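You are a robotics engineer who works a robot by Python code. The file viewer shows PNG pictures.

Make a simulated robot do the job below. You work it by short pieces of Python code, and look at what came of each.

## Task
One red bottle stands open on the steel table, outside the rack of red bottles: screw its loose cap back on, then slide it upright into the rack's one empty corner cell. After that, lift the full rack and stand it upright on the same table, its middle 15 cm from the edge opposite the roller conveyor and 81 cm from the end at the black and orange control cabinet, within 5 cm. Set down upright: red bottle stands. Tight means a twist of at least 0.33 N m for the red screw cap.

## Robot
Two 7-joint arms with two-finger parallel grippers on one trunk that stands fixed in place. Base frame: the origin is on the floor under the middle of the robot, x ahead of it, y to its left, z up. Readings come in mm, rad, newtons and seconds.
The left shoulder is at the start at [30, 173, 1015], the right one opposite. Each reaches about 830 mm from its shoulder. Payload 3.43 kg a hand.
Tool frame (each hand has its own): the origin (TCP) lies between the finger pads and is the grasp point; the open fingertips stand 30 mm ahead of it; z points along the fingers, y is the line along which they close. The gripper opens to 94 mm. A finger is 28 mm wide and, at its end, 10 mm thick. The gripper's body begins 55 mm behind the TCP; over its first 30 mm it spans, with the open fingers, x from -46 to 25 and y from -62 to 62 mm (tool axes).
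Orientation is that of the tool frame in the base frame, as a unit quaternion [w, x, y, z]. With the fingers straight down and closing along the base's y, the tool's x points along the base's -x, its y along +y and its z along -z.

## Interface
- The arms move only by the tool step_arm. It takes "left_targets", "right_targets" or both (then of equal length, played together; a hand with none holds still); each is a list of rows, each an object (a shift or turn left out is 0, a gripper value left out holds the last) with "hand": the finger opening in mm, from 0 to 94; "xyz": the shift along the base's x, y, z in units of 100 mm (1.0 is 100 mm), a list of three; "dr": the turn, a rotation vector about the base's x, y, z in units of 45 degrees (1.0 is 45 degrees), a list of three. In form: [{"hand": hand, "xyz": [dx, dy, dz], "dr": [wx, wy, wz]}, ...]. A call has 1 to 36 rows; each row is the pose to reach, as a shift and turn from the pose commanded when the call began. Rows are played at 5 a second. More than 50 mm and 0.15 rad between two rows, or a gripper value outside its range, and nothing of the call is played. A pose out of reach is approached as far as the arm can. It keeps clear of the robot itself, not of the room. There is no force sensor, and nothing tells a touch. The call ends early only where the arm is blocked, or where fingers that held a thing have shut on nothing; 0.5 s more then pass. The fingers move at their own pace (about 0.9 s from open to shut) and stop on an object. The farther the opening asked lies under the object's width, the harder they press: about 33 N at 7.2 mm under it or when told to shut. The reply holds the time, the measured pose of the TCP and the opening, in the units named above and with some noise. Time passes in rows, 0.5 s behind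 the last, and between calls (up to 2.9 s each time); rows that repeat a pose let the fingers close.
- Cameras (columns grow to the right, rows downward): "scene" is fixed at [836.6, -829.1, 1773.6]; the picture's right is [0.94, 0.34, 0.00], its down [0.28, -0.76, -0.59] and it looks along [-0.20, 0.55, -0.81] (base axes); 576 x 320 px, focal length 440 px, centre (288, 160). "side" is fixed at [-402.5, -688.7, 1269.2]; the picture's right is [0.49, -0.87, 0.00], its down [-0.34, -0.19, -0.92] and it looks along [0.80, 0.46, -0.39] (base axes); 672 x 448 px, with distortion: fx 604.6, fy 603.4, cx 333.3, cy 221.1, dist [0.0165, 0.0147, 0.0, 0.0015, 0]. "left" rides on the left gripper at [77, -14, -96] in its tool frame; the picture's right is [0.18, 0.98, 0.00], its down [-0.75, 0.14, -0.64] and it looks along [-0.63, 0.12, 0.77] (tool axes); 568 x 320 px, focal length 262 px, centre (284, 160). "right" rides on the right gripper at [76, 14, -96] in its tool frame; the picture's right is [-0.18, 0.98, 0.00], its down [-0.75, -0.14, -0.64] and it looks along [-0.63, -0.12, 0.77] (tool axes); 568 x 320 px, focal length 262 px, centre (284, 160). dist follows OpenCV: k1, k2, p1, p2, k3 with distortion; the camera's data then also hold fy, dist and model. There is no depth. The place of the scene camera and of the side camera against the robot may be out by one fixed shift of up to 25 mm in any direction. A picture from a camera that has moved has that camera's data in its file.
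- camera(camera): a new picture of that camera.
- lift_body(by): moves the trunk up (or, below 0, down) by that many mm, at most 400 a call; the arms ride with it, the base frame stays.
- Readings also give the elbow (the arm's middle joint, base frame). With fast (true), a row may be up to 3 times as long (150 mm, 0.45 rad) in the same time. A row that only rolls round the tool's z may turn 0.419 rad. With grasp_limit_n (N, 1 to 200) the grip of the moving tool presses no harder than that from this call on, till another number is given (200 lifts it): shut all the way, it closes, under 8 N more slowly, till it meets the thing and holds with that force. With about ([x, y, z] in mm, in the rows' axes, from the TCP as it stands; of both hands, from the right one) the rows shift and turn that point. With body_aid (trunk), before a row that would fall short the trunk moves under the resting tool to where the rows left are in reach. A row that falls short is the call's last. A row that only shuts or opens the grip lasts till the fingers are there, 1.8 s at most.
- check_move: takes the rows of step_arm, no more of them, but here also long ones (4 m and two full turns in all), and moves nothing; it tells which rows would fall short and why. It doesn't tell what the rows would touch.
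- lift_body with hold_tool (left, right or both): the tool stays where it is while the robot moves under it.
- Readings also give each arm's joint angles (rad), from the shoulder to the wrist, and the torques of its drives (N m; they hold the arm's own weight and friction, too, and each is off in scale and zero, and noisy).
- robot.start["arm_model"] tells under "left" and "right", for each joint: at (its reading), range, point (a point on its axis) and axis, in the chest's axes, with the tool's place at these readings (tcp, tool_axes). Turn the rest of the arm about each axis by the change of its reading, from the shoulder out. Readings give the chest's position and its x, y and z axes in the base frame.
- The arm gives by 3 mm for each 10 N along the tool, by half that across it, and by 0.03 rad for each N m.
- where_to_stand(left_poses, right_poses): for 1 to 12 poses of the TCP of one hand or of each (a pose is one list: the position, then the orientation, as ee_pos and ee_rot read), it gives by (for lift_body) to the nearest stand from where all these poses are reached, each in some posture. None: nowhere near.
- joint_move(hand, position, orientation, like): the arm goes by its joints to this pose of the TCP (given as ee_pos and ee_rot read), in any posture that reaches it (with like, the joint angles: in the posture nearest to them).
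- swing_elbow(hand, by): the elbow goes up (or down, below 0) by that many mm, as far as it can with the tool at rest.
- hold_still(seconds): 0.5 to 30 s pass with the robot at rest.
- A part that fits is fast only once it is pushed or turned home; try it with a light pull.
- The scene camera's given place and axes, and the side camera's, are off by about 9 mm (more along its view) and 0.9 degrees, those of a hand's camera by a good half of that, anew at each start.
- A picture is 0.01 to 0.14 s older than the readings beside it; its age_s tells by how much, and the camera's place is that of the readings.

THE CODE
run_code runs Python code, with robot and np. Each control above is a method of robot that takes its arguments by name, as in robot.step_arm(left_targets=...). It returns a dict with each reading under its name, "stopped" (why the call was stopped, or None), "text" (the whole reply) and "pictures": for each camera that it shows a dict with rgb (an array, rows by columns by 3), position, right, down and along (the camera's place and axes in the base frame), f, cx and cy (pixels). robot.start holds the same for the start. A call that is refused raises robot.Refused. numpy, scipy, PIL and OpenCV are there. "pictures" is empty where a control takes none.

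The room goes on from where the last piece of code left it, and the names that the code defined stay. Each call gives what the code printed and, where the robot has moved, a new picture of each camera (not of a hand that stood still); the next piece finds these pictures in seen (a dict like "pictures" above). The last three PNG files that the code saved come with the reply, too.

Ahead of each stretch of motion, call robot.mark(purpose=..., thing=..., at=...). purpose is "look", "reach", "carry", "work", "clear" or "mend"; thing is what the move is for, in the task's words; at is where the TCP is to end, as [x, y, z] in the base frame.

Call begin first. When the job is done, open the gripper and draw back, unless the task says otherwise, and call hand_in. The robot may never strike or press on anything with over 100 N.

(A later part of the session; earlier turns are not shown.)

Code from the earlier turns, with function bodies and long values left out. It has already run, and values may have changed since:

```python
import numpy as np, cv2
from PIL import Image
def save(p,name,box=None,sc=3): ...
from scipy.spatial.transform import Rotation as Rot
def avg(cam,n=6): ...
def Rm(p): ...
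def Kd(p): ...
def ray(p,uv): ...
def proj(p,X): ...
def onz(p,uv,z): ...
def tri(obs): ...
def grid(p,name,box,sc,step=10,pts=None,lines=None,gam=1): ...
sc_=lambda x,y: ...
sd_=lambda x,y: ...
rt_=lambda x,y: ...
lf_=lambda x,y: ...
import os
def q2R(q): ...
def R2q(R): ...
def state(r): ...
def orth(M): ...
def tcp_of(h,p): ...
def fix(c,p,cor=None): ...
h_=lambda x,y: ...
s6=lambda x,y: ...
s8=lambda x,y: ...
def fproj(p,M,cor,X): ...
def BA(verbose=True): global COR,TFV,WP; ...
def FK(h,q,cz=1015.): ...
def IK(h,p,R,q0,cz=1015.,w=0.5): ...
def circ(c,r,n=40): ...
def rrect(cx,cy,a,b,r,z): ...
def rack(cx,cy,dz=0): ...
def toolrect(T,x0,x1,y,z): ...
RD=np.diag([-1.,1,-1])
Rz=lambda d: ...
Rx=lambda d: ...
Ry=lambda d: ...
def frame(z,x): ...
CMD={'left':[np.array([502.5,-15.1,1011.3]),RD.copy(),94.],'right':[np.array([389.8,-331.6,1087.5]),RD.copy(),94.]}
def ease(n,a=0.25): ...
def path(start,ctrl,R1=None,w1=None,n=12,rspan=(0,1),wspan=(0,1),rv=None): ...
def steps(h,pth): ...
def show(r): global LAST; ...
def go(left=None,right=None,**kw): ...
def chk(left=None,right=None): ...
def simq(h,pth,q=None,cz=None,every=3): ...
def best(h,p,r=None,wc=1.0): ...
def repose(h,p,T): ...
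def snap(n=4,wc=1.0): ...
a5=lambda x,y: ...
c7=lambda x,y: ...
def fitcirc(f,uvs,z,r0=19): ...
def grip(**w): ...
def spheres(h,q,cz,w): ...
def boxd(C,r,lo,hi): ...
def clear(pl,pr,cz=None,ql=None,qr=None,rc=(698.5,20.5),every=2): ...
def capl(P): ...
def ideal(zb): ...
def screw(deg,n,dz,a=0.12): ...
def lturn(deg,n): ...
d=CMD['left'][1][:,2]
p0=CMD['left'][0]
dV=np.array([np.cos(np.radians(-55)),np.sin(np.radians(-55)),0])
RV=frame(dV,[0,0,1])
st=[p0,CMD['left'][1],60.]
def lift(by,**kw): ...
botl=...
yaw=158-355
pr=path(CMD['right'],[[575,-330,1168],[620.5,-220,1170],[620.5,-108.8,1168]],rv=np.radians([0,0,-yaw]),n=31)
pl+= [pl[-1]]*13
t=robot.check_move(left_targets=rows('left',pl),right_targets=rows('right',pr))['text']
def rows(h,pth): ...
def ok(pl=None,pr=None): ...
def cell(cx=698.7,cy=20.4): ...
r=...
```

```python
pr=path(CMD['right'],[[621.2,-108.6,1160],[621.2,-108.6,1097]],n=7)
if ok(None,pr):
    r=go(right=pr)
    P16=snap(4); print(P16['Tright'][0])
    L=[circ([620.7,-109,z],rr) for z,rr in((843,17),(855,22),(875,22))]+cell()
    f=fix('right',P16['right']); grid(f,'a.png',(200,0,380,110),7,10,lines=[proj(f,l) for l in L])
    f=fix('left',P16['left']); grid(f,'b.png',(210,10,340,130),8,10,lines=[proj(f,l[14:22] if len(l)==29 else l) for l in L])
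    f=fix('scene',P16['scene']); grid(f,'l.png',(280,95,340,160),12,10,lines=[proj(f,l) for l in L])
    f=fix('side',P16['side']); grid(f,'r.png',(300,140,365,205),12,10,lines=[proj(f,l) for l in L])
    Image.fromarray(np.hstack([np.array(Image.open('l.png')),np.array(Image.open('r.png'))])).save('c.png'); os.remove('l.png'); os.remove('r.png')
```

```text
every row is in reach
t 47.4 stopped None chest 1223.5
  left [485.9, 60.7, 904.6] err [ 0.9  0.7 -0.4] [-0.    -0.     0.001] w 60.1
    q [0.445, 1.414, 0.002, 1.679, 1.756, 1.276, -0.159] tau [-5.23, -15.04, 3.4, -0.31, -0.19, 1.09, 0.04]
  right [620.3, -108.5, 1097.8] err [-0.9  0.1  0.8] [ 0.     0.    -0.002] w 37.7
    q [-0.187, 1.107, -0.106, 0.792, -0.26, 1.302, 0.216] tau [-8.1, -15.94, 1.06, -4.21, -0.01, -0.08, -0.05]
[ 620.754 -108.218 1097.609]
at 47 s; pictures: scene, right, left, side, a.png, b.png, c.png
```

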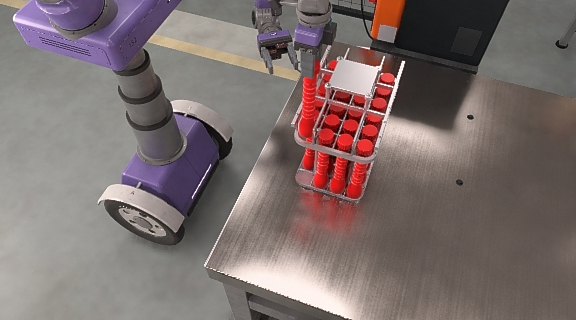

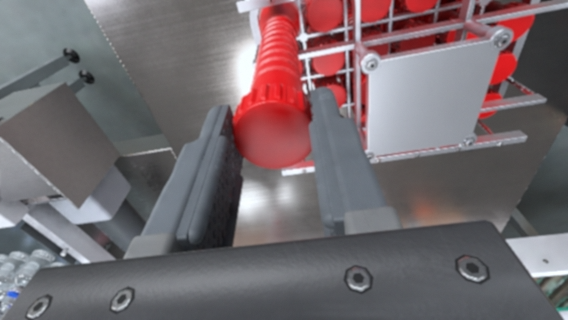

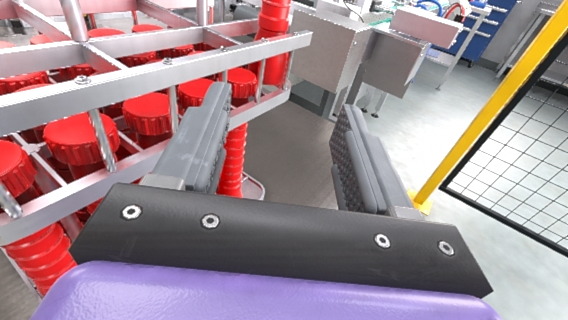

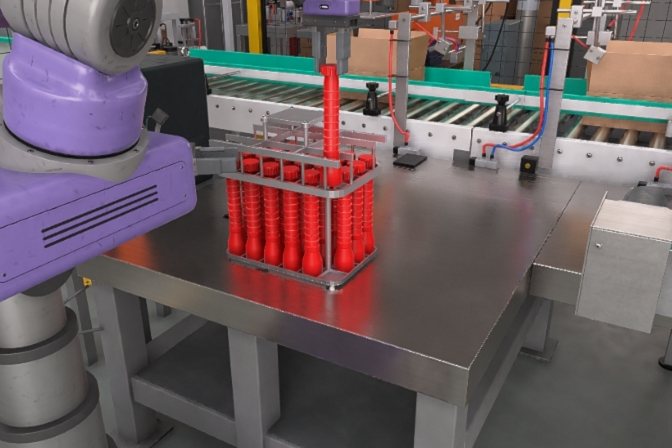

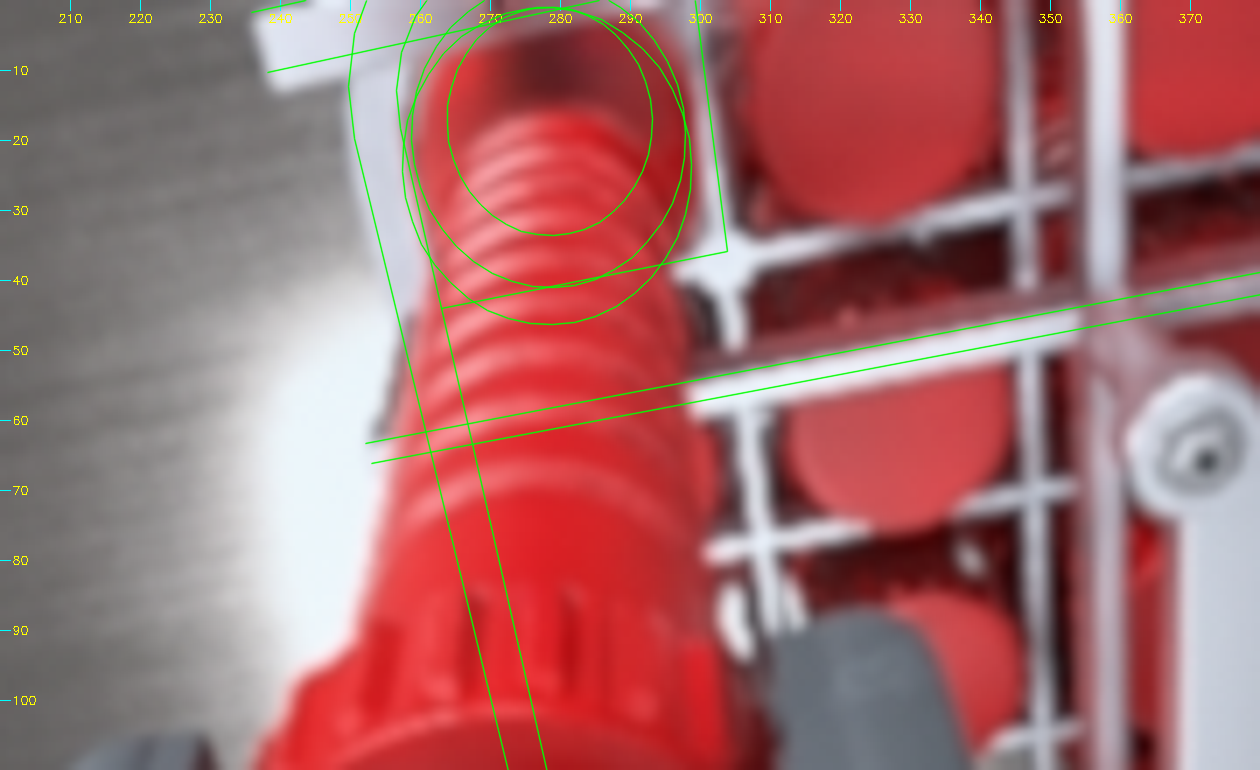

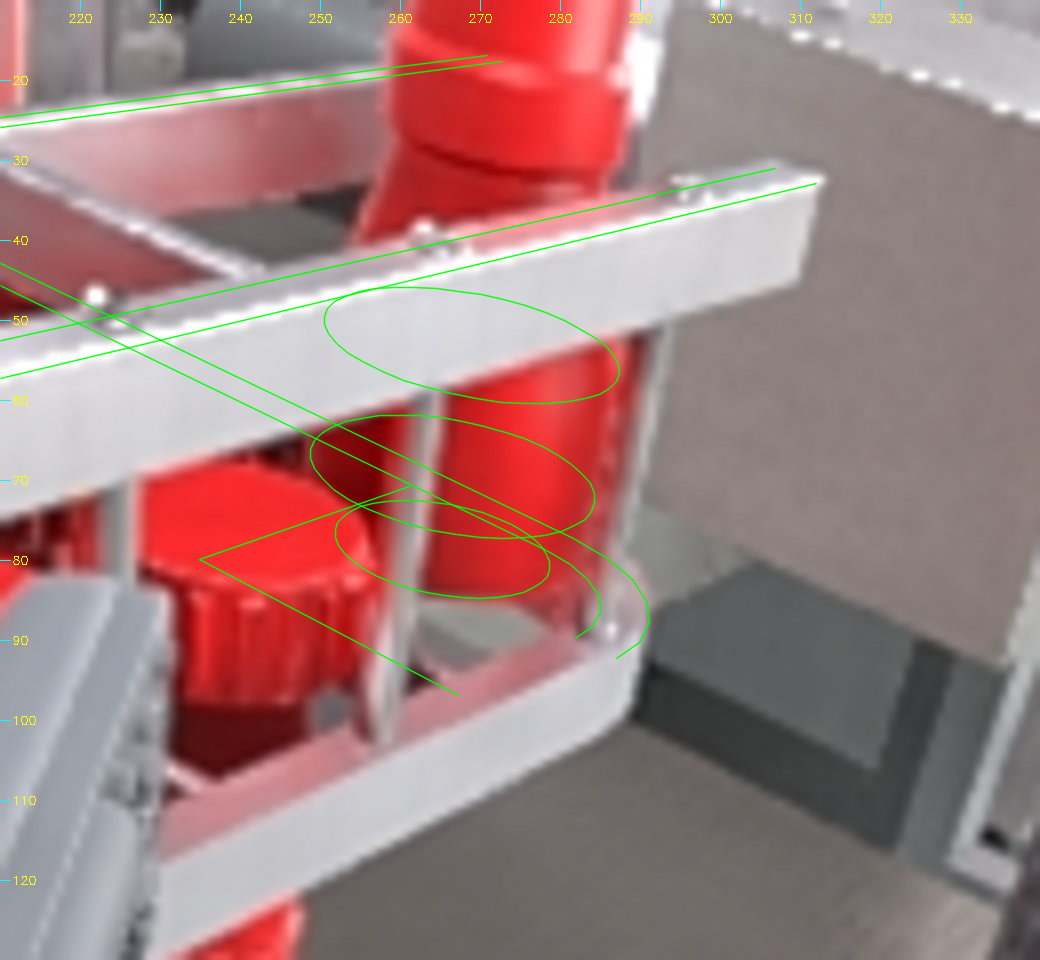

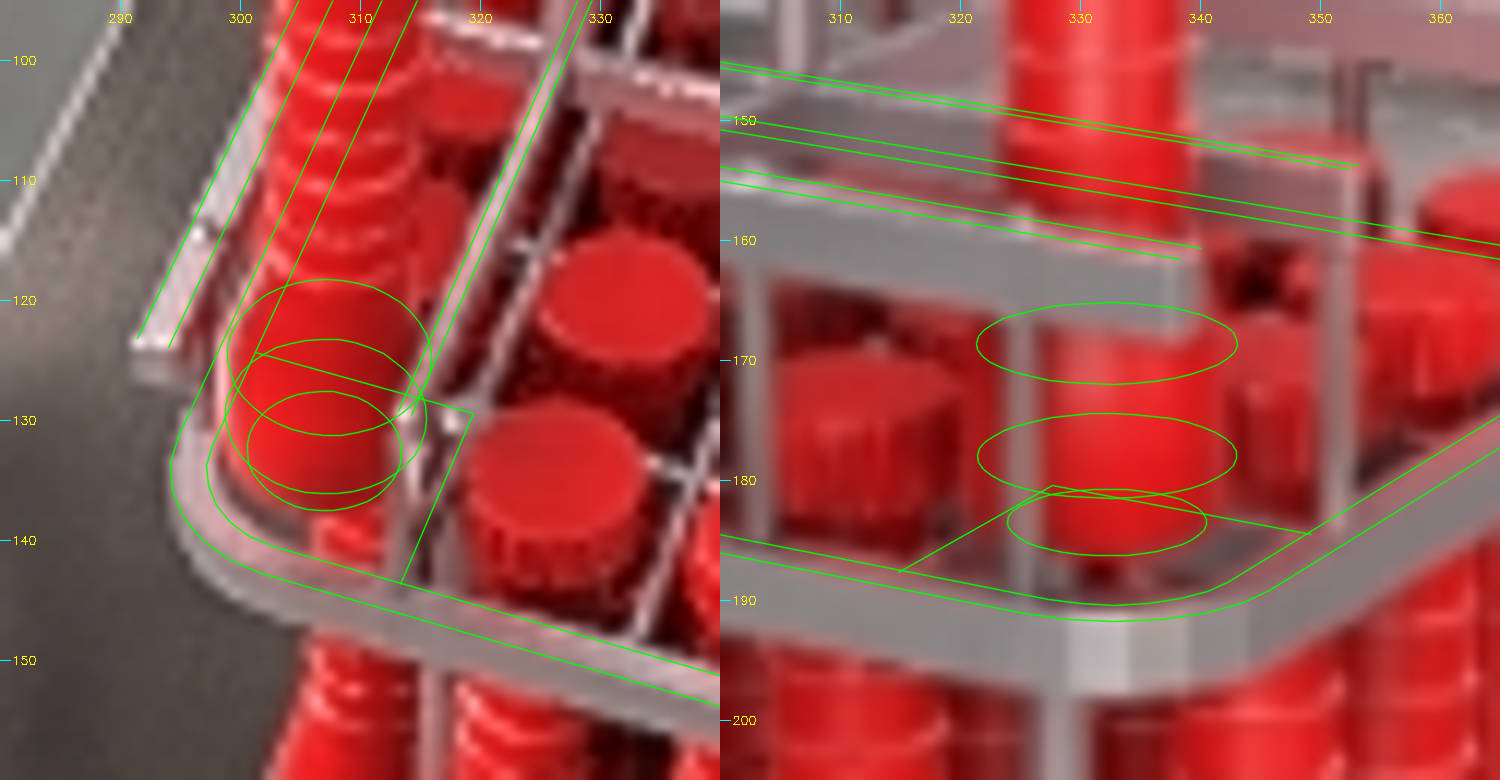

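```python
p0=CMD['right'][0]; w=CMD['right'][2]
zs=1097-(1097-893)*ease(17,0.35)
pr=[[np.array([622.1,-109.8,z]),RD,w] for z in zs]
if ok(None,pr):
    r=go(right=pr)
    P17=snap(4); print(P17['Tright'][0])
    L=cell()
    f=fix('right',P17['right']); grid(f,'a.png',(160,0,440,220),5,10,lines=[proj(f,l) for l in L])
    f=fix('left',P17['left']); grid(f,'b.png',(200,10,340,210),6,10)
    f=fix('scene',P17['scene']); grid(f,'l.png',(280,105,340,195),10,10)
    f=fix('side',P17['side']); grid(f,'r.png',(295,210,365,300),10,10,lines=[proj(f,circ([620.7,-109,z],rr)) for z,rr in((639,17),(655,22),(623,17))])
    Image.fromarray(np.hstack([np.array(Image.open('l.png')),np.array(Image.open('r.png'))])).save('c.png'); os.remove('l.png'); os.remove('r.png')
```

```text
every row is in reach
t 51.3 stopped None chest 1223.5
  left [486.0, 60.7, 904.6] err [ 1.   0.7 -0.4] [ 0.    -0.     0.005] w 60.1
    q [0.445, 1.414, 0.002, 1.679, 1.756, 1.276, -0.159] tau [-5.12, -15.12, 3.22, -0.63, -0.17, 1.12, 0.01]
  right [620.1, -108.6, 894.0] err [-2.   1.2  1. ] [0.002 0.    0.   ] w 37.7
    q [-0.07, 1.475, -0.122, 0.688, -0.269, 1.016, 0.204] tau [-8.43, -16.86, 0.78, -4.07, -0.06, -0.03, 0.02]
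[ 621.064 -109.278  893.305]
at 51 s; pictures: scene, right, side, a.png, b.png, c.png
```

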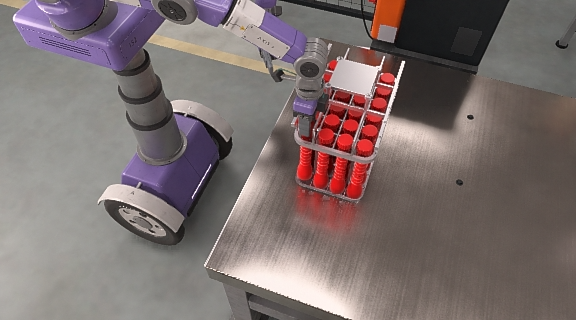

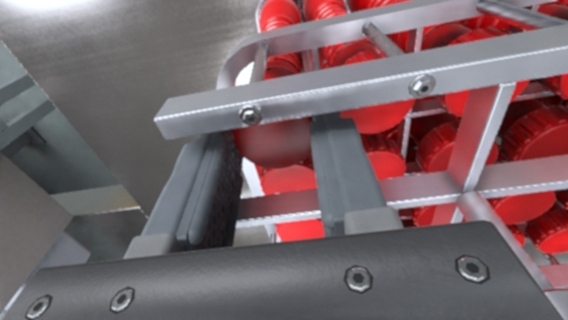

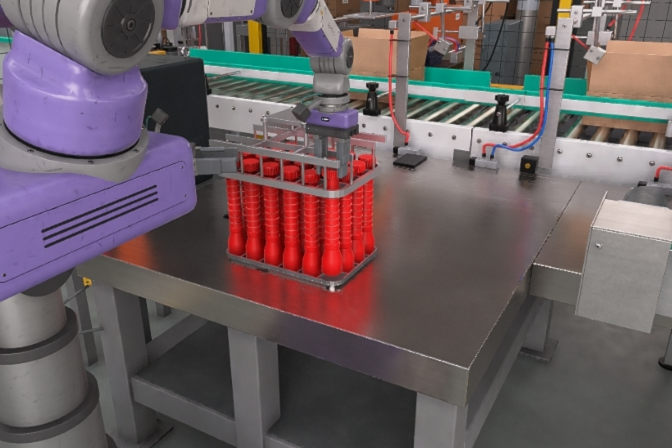

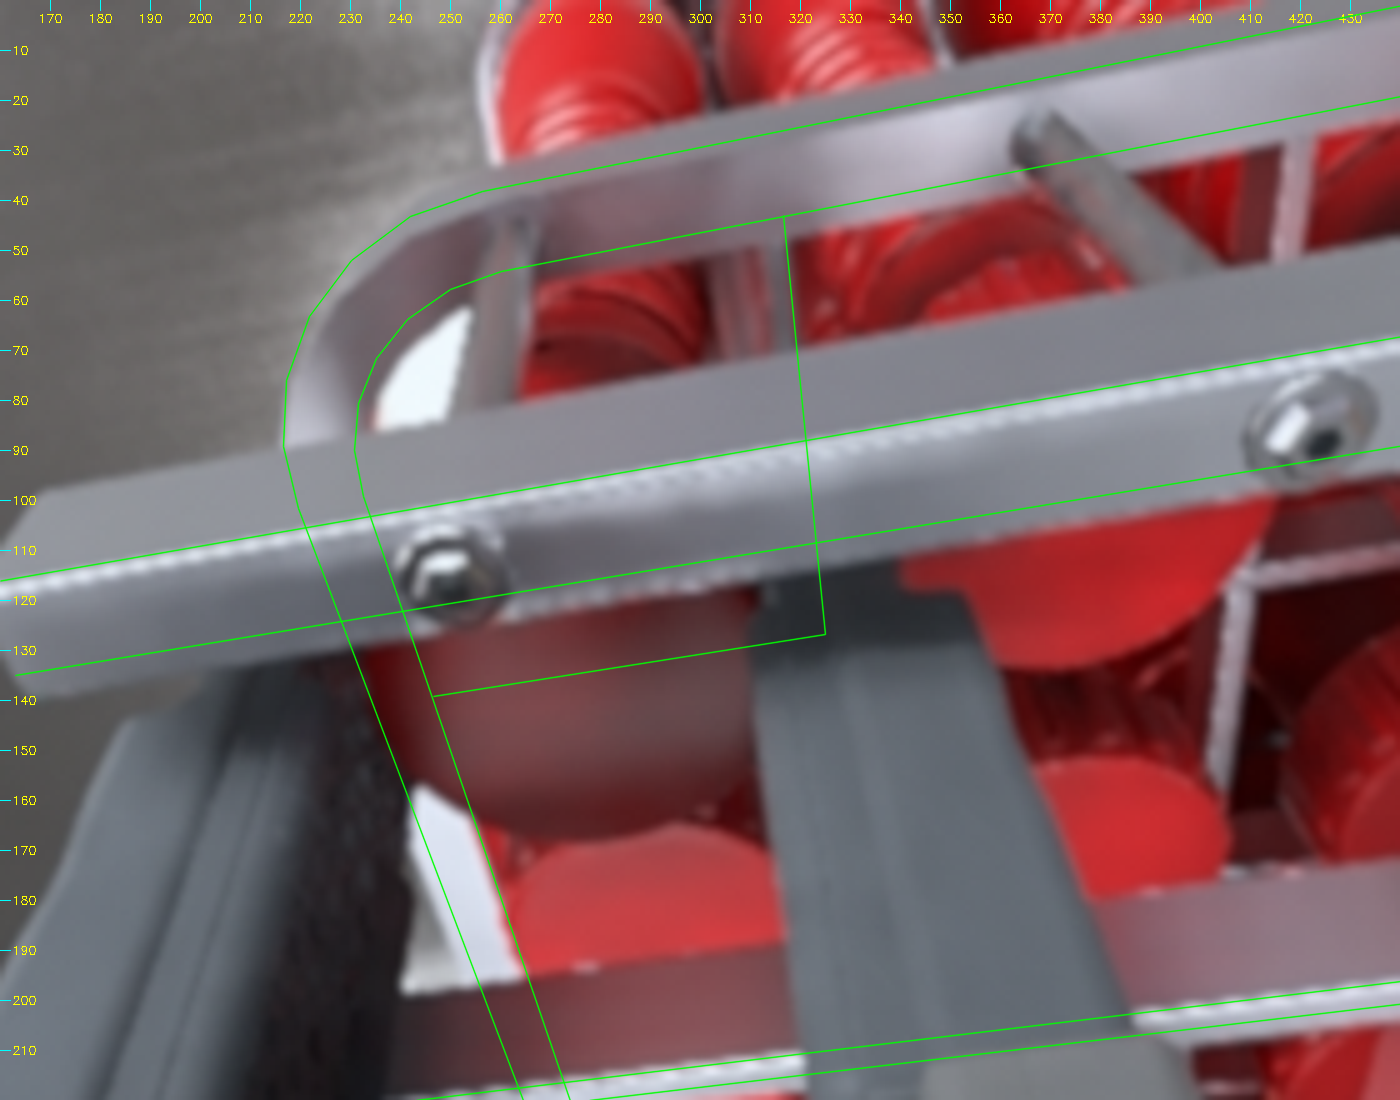

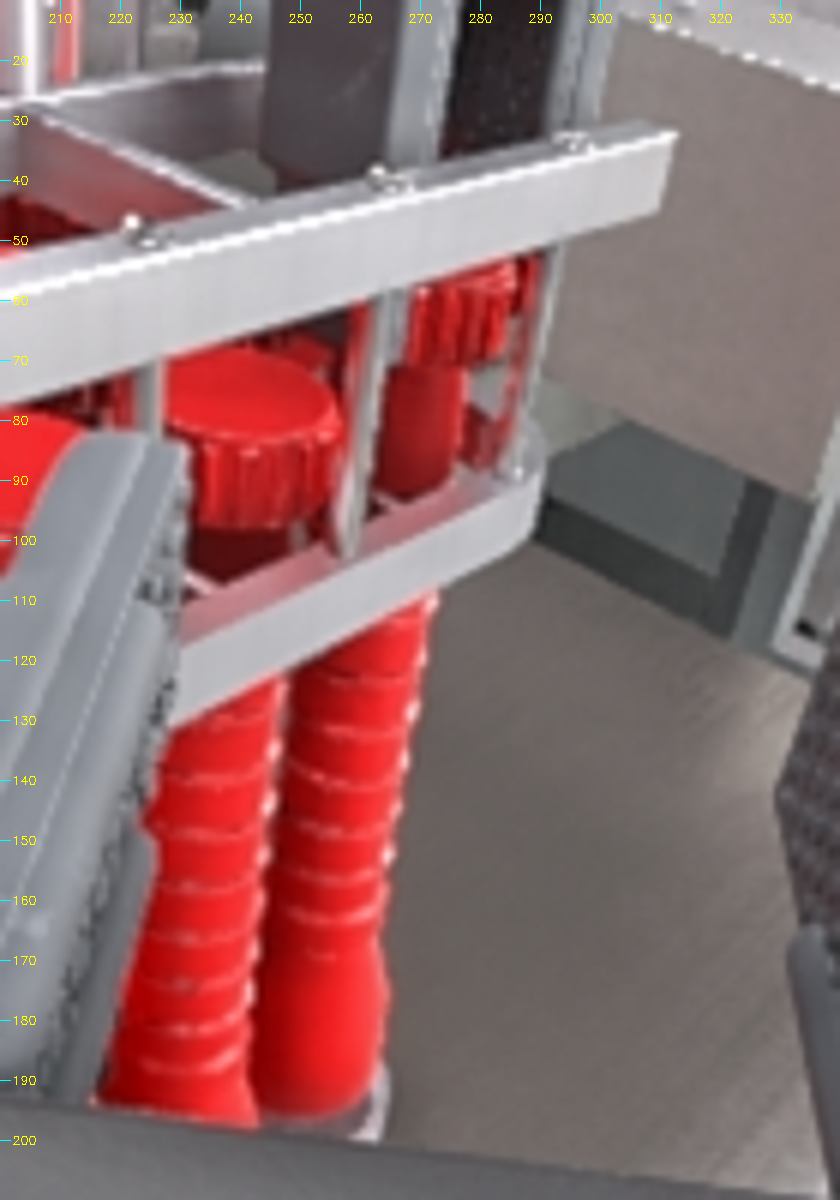

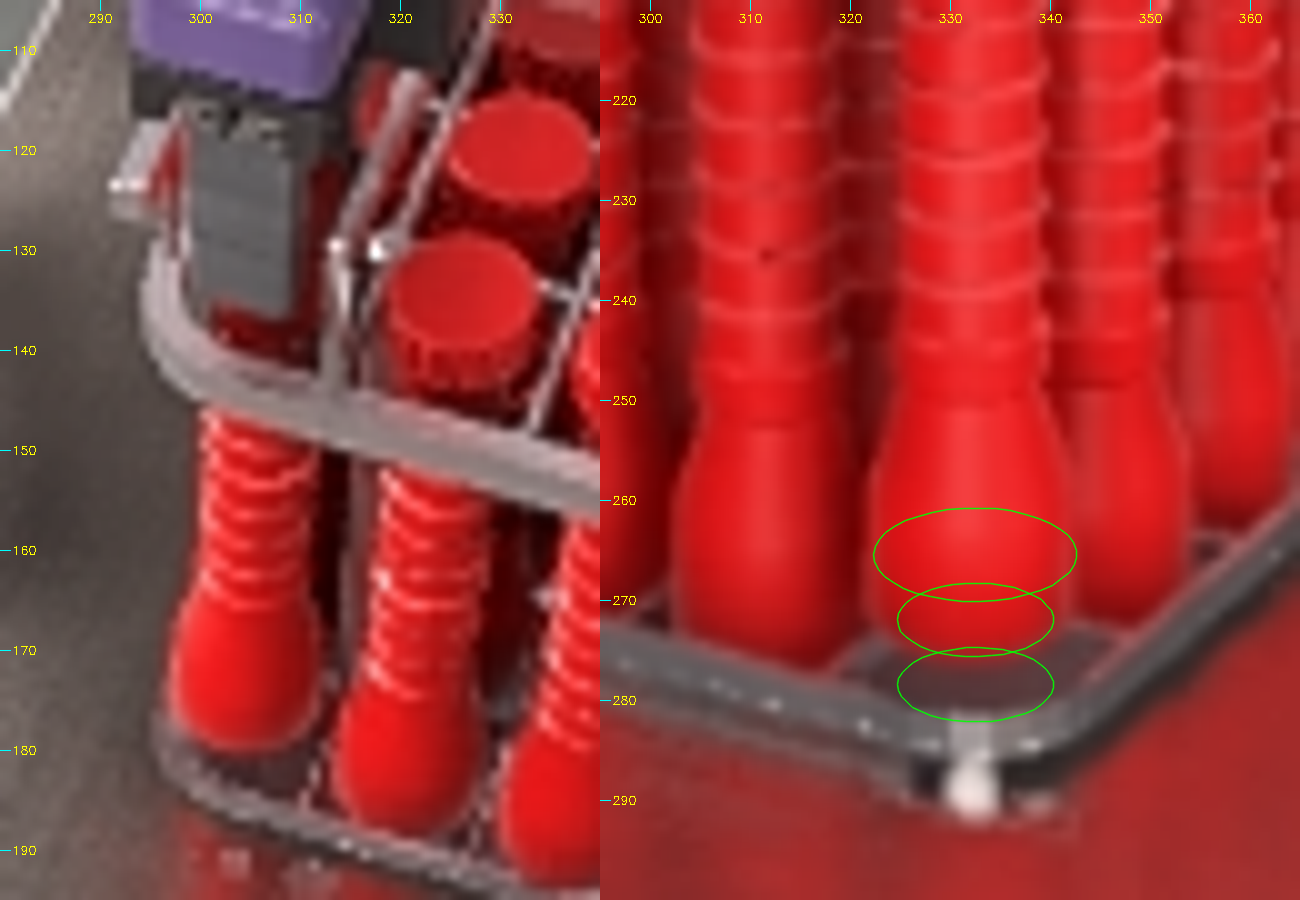

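```python
f=fix('right',P17['right'])
c,e=fitcirc(f,[(160+x/5,y/5) for x,y in [(1273,505),(1240,570),(1150,645),(1060,668),(995,657)]],859.5); print(c,e,'gap',c[1]-19.8-(P17['Tright'][0][1]+18.9+10))
pr=path(CMD['right'],[[622.6,-110.4,875.3]],n=4)
if c[1]-19.8-(P17['Tright'][0][1]+28.9)>0.8 and ok(None,pr):
    r=go(right=pr)
    P18=snap(4); print(P18['Tright'][0])
    f=fix('right',P18['right']); grid(f,'a.png',(160,0,440,220),4,10)
    f=fix('left',P18['left']); grid(f,'b.png',(200,10,340,210),6,10)
    f=fix('scene',P18['scene']); grid(f,'l.png',(280,105,340,195),10,10)
    f=fix('side',P18['side']); grid(f,'r.png',(295,210,365,300),10,10,lines=[proj(f,circ([620.7,-109,z],rr)) for z,rr in((623,17),)])
    Image.fromarray(np.hstack([np.array(Image.open('l.png')),np.array(Image.open('r.png'))])).save('c.png'); os.remove('l.png'); os.remove('r.png')
```

```text
[623.586 -56.807  17.609] [ 0.08 -0.13  0.03  0.09 -0.06] gap 3.7705004860371076
every row is in reach
t 52.6 stopped None chest 1223.5
  left [486.0, 60.7, 904.6] err [ 1.   0.7 -0.4] [ 0.    -0.     0.005] w 60.1
    q [0.445, 1.414, 0.002, 1.679, 1.756, 1.276, -0.159] tau [-4.87, -14.98, 3.03, -0.53, -0.19, 1.13, 0.01]
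  right [623.2, -110.3, 876.1] err [0.6 0.1 0.8] [0.002 0.    0.   ] w 37.7
    q [-0.052, 1.534, -0.12, 0.616, -0.267, 1.025, 0.194] tau [-8.65, -16.32, 0.82, -4.0, -0.04, -0.02, 0.02]
[ 622.492 -110.693  876.041]
at 53 s; pictures: scene, right, side, a.png, b.png, c.png
```

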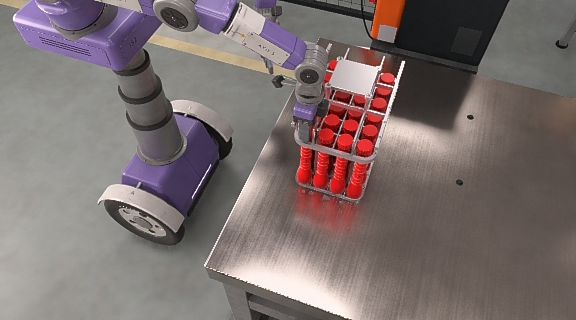

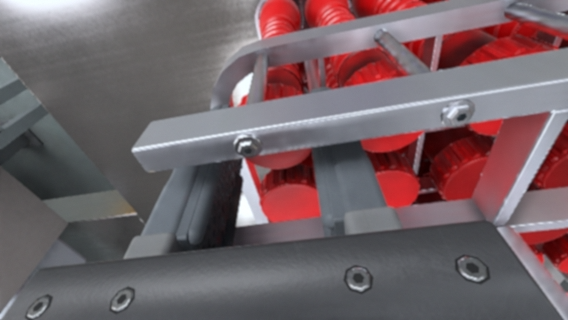

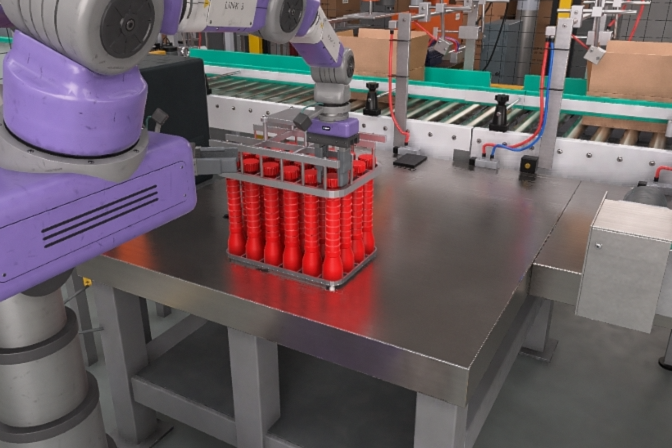

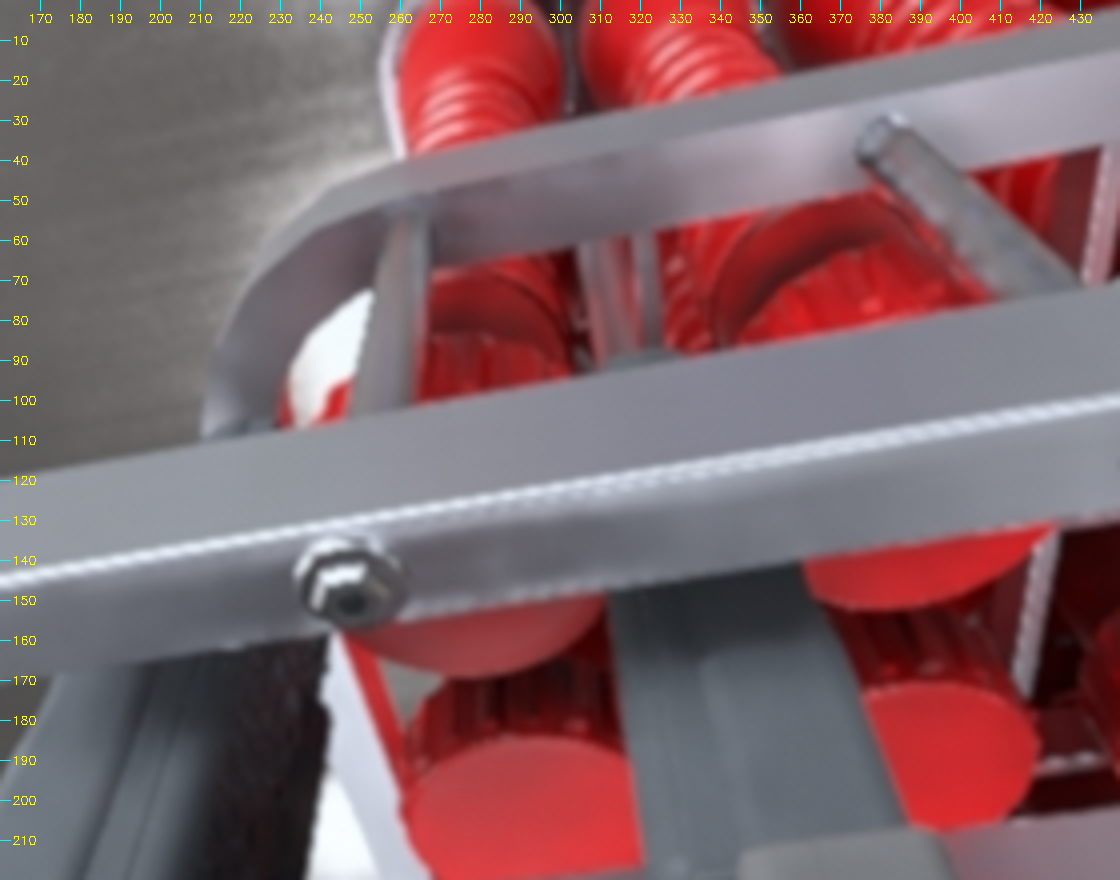

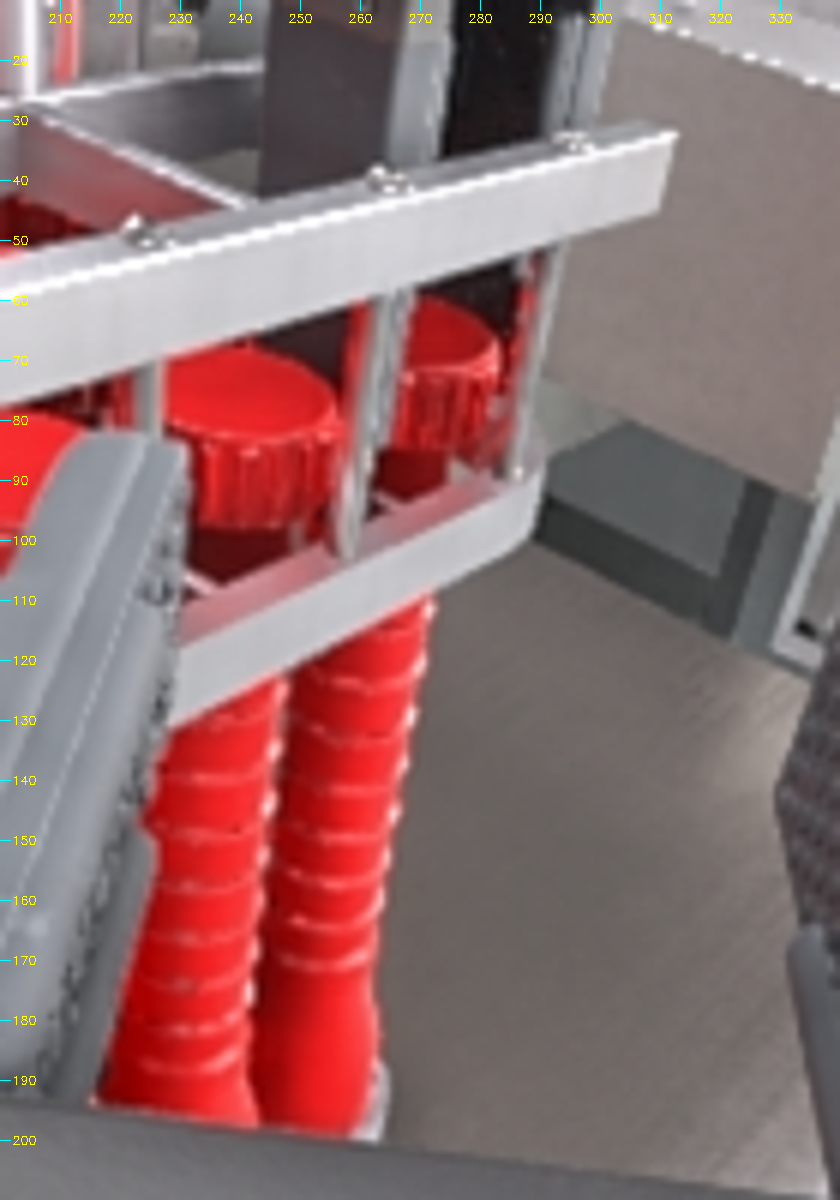

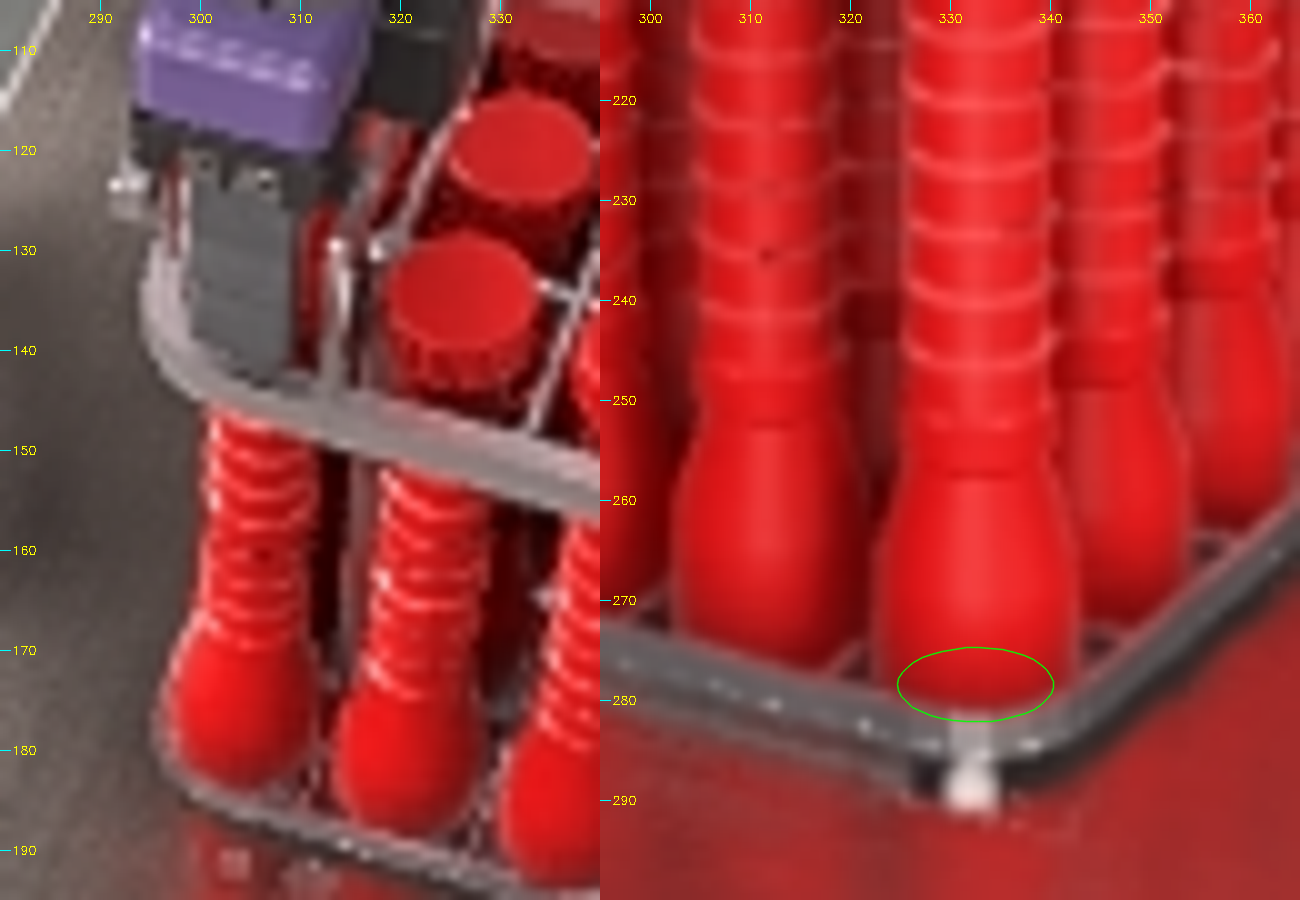

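```python
RC=np.array([699.3,20.6]); ZP=948.5; psi=22
RPL=Rz(psi)@Rx(-90)@RD; RPR=Rz(-psi)@Rx(90)@RD
GL=np.array([RC[0]+5,RC[1]+54,ZP])+12*RPL[:,2]; GR=np.array([RC[0]+5,RC[1]-54,ZP])+12*RPR[:,2]
print(GL,GR,RPL.round(2),RPR.round(2))
st=[CMD['right'][0],RD,46.]
Rmid=Rot.from_rotvec(0.5*Rot.from_matrix(RPR@RD.T).as_rotvec()).as_matrix()@RD
p0=st[0]
m1r=path(st,[p0+[0,0,70],p0+[0,0,100],p0+[0,0,110],[640,-125,985]],Rmid,36,n=19,rspan=(0.55,1),wspan=(0.55,0.9))
m1l=path(CMD['left'],[[485,95,995],[600,145,985]],RPL,36,n=19)
print(steps('left',m1l),steps('right',m1r))
ql,qr=clear(m1l,m1r,every=2)
for cz in (1150,1075,1000): ql,qr=clear(m1l[-1:],m1r[-1:],cz,ql,qr)
PL=GL-65*RPL[:,2]+[0,0,9]; PR=GR-65*RPR[:,2]+[0,0,9]
m2l=path(m1l[-1],[PL-40*RPL[:,2]+[0,0,20],PL],n=10); m2r=path(m1r[-1],[PR-40*RPR[:,2]+[0,0,20],PR],RPR,n=10,rspan=(0,0.85))
ql,qr=clear(m2l,m2r,1000,ql,qr,every=3)
m3l=path(m2l[-1],[GL+[0,0,9],GL],n=6); m3r=path(m2r[-1],[GR+[0,0,9],GR],n=6)
ql,qr=clear(m3l,m3r,1000,ql,qr,every=3)
D=np.array([610-RC[0],-270-RC[1],0])
m4l=path(m3l[-1],[GL+[0,0,60],GL+D+[0,0,60],GL+D],n=10); m4r=path(m3r[-1],[GR+[0,0,60],GR+D+[0,0,60],GR+D],n=10)
ql,qr=clear(m4l,m4r,1000,ql,qr,every=3)
pose=lambda a:[float(v) for v in a[0]]+R2q(a[1])
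print(robot.where_to_stand(left_poses=[pose(a) for a in (m2l[-1],m3l[-1],m4l[4],m4l[-1])],right_poses=[pose(a) for a in (m2r[-1],m3r[-1],m4r[4],m4r[-1])])['text'])
ok(m1l,m1r)
```

```text
[708.795  63.474 948.5  ] [708.795 -22.274 948.5  ] [[-0.93 -0.    0.37]
 [-0.37  0.   -0.93]
 [ 0.   -1.   -0.  ]] [[-0.93  0.    0.37]
 [ 0.37  0.    0.93]
 [ 0.    1.   -0.  ]]
(np.float64(12.9), 0.111) (np.float64(8.7), 0.125)
0 arms 115 rack L 43 R -17 ik 0.0 0.0 [485.  60. 906.] [ 623. -110.  876.]
2 arms 119 rack L 45 R -17 ik 0.0 0.0 [485.  65. 916.] [ 623. -110.  884.]
4 arms 125 rack L 55 R -17 ik 0.0 0.0 [489.  74. 936.] [ 623. -110.  898.]
6 arms 134 rack L 70 R -17 ik 0.0 0.0 [499.  86. 956.] [ 623. -110.  915.]
8 arms 145 rack L 75 R -8 ik 0.0 0.0 [515. 100. 971.] [ 623. -110.  933.]
10 arms 155 rack L 60 R 6 ik 0.0 0.0 [535. 113. 980.] [ 623. -111.  950.]
12 arms 159 rack L 46 R 18 ik 0.0 0.0 [558. 125. 985.] [ 624. -112.  967.]
14 arms 171 rack L 35 R 30 ik 0.0 0.0 [580. 136. 986.] [ 629. -116.  982.]
16 arms 185 rack L 29 R 31 ik 0.0 0.0 [595. 143. 985.] [ 637. -123.  985.]
18 arms 189 rack L 28 R 31 ik 0.0 0.0 [600. 145. 985.] [ 640. -125.  985.]
[ 0.38  1.37 -0.12  1.06  1.43  1.41 -0.98] [ 0.37  1.25  0.38  0.93  0.12  0.9  -0.2 ]
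0 arms 189 rack L 28 R 31 ik 0.0 0.0 [600. 145. 985.] [ 640. -125.  985.]
[ 0.34  1.16 -0.11  1.25  1.44  1.39 -0.95] [ 0.33  1.1   0.38  1.    0.12  0.95 -0.12]
0 arms 189 rack L 28 R 31 ik 0.0 0.0 [600. 145. 985.] [ 640. -125.  985.]
[ 0.29  0.98 -0.11  1.36  1.44  1.37 -0.88] [ 0.29  0.99  0.38  0.98  0.13  1.05 -0.03]
0 arms 189 rack L 28 R 31 ik 0.0 0.0 [600. 145. 985.] [ 640. -125.  985.]
[ 0.24  0.82 -0.11  1.41  1.43  1.35 -0.76] [0.23 0.92 0.38 0.87 0.12 1.2  0.07]
0 arms 189 rack L 27 R 30 ik 0.0 0.0 [603. 146. 985.] [ 642. -125.  985.]
3 arms 186 rack L 24 R 23 ik 0.0 0.0 [636. 150. 980.] [ 662. -115.  977.]
6 arms 163 rack L 9 R 10 ik 0.0 0.0 [672. 140. 968.] [678. -96. 965.]
9 arms 135 rack L -6 R -6 ik 0.0 0.0 [684. 124. 958.] [684. -83. 958.]
[ 0.21  1.16 -0.11  0.83  1.42  1.34 -0.5 ] [ 0.5   1.27  0.81  0.92  0.58  0.94 -0.34]
0 arms 126 rack L -7 R -7 ik 0.0 0.0 [686. 119. 957.] [686. -78. 957.]
3 arms 45 rack L -17 R -17 ik 0.0 0.0 [703.  79. 955.] [703. -38. 955.]
5 arms 15 rack L -17 R -17 ik 0.0 0.0 [709.  63. 948.] [709. -22. 948.]
[ 0.12  1.29 -0.09  0.66  1.44  1.26 -0.44] [ 0.33  1.38  0.79  0.72  0.57  0.93 -0.3 ]
0 arms 15 rack L -17 R -17 ik 0.0 0.0 [708.  61. 957.] [708. -24. 957.]
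3 arms 15 rack L -24 R 43 ik 0.0 0.0 [677. -39. 992.] [ 677. -125.  992.]
6 arms 15 rack L 19 R 90 ik 0.0 0.0 [ 638. -167.  986.] [ 638. -252.  986.]
9 arms 15 rack L -15 R 136 ik 0.0 0.0 [ 619. -227.  948.] [ 619. -313.  948.]
[-0.27  1.23  0.12  1.17  1.85  0.78 -1.  ] [ 0.78  1.24  0.77  0.63  0.53  1.47 -0.25]
by: None
every row is in reach
at 53 s; pictures: scene, side
```

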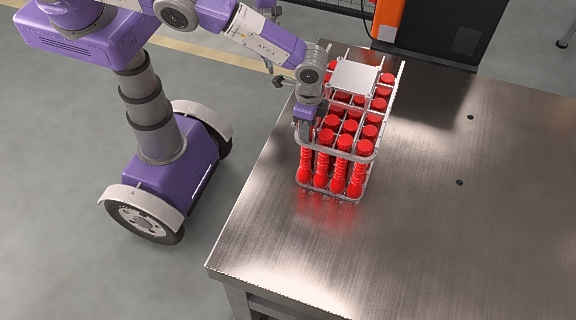

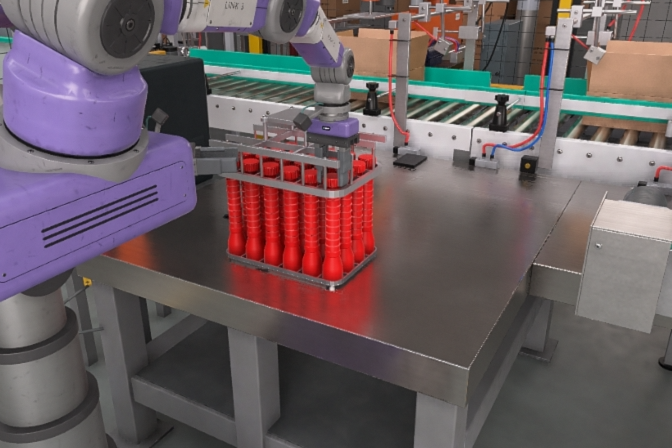

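```python
for nm,a,b in [('pre',m2l[-1],m2r[-1]),('grasp',m3l[-1],m3r[-1]),('mid',m4l[4],m4r[4]),('end',m4l[-1],m4r[-1])]:
    print(nm,robot.where_to_stand(left_poses=[pose(a)])['text'],robot.where_to_stand(right_poses=[pose(b)])['text'],robot.where_to_stand(left_poses=[pose(a)],right_poses=[pose(b)])['text'])
for back in (3,6,10,15,22):
    a=[GL-back*RPL[:,2],RPL,36]; b=[GR-back*RPR[:,2],RPR,36]
    print(back,robot.where_to_stand(left_poses=[pose(a)],right_poses=[pose(b)])['text'])
```

```text
pre by: None by: -200.0 by: None
grasp by: None by: None by: None
mid by: -200.0 by: -200.0 by: -200.0
end by: -300.0 by: None by: None
3 by: None
6 by: None
10 by: None
15 by: None
22 by: None
at 53 s; pictures: scene, side
```

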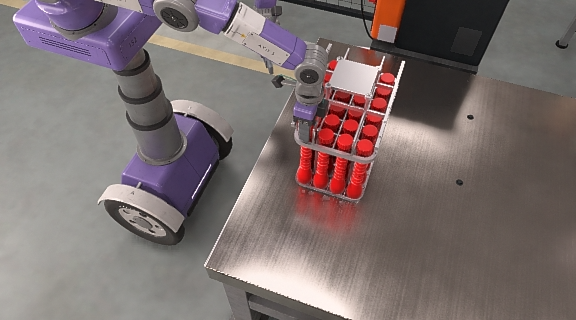

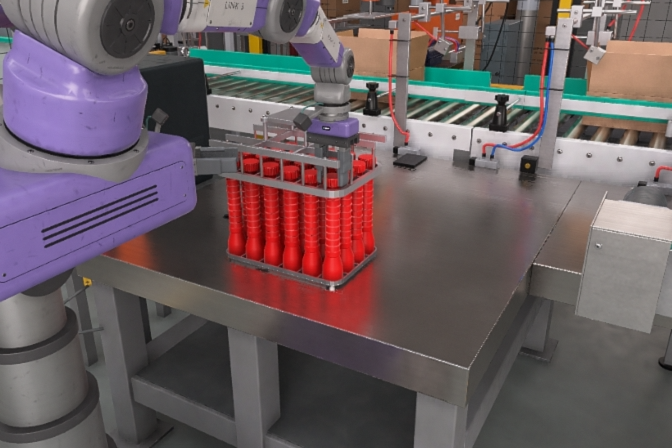

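```python
print('current pose:',robot.where_to_stand(right_poses=[pose(CMD['right'])])['text'])
up=lambda P:[[a[0]+[0,0,240],a[1],a[2]] for a in P]
sel=lambda m1,m2,m3,m4:up([m1[9],m1[-1],m2[4],m2[-1],m3[2],m3[-1],m4[2],m4[4],m4[6],m4[-1]])
ok(sel(m1l,m2l,m3l,m4l),sel(m1r,m2r,m3r,m4r))
```

```text
current pose: by: None
every row is in reach
at 53 s; pictures: scene, side
```

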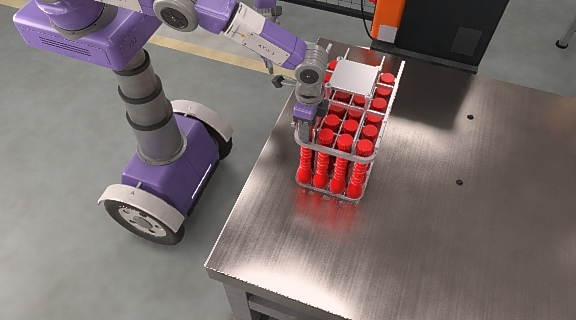

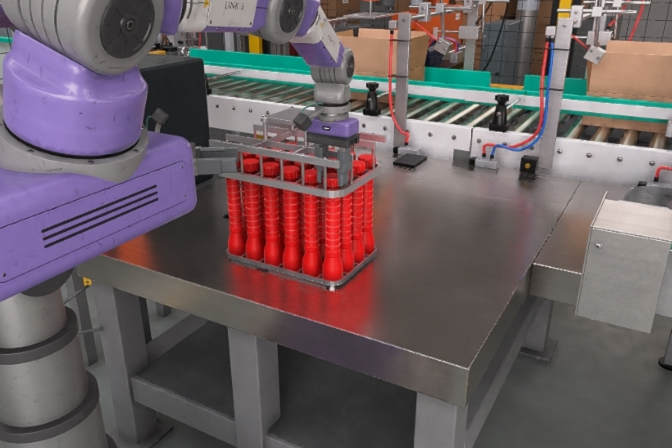

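```python
robot.mark(purpose='clear',thing='red bottle',at=[640,-125,985])
r=grip(right=46)
if r['right_width']>42.5 and ok(m1l,m1r):
    r=go(m1l,m1r)
    P19=snap(4)
    grid(P19['side'],'a.png',(200,40,420,310),5,10)
    grid(P19['scene'],'b.png',(260,0,420,210),6,10)
```

```text
t 53.3 stopped None chest 1223.5
  left [486.0, 60.7, 904.5] err [ 1.   0.7 -0.5] [ 0.001 -0.001  0.004] w 60.1
    q [0.445, 1.414, 0.002, 1.679, 1.756, 1.276, -0.159] tau [-5.07, -15.14, 2.95, -0.24, -0.2, 1.07, -0.01]
  right [623.0, -110.1, 876.0] err [0.4 0.3 0.7] [ 0.     0.    -0.002] w 45.8
    q [-0.054, 1.534, -0.122, 0.618, -0.267, 1.023, 0.194] tau [-8.62, -15.99, 0.73, -4.04, -0.06, 0.09, 0.03]
every row is in reach
t 57.5 stopped None chest 1220.4
  left [598.9, 144.3, 985.6] err [-1.1 -0.7  0.6] [-0.     0.001  0.002] w 36.2
    q [0.374, 1.356, -0.131, 1.077, 1.447, 1.417, -0.984] tau [-5.6, -19.2, 2.29, -4.12, 0.76, 0.86, 0.02]
  right [639.5, -125.4, 986.9] err [-0.5 -0.4  1.9] [ 0.    -0.001 -0.002] w 35.8
    q [0.361, 1.239, 0.37, 0.944, 0.129, 0.89, -0.206] tau [-7.82, -15.14, 3.37, -3.24, 0.7, 0.03, 0.0]
at 58 s; pictures: scene, right, left, side, a.png, b.png
```

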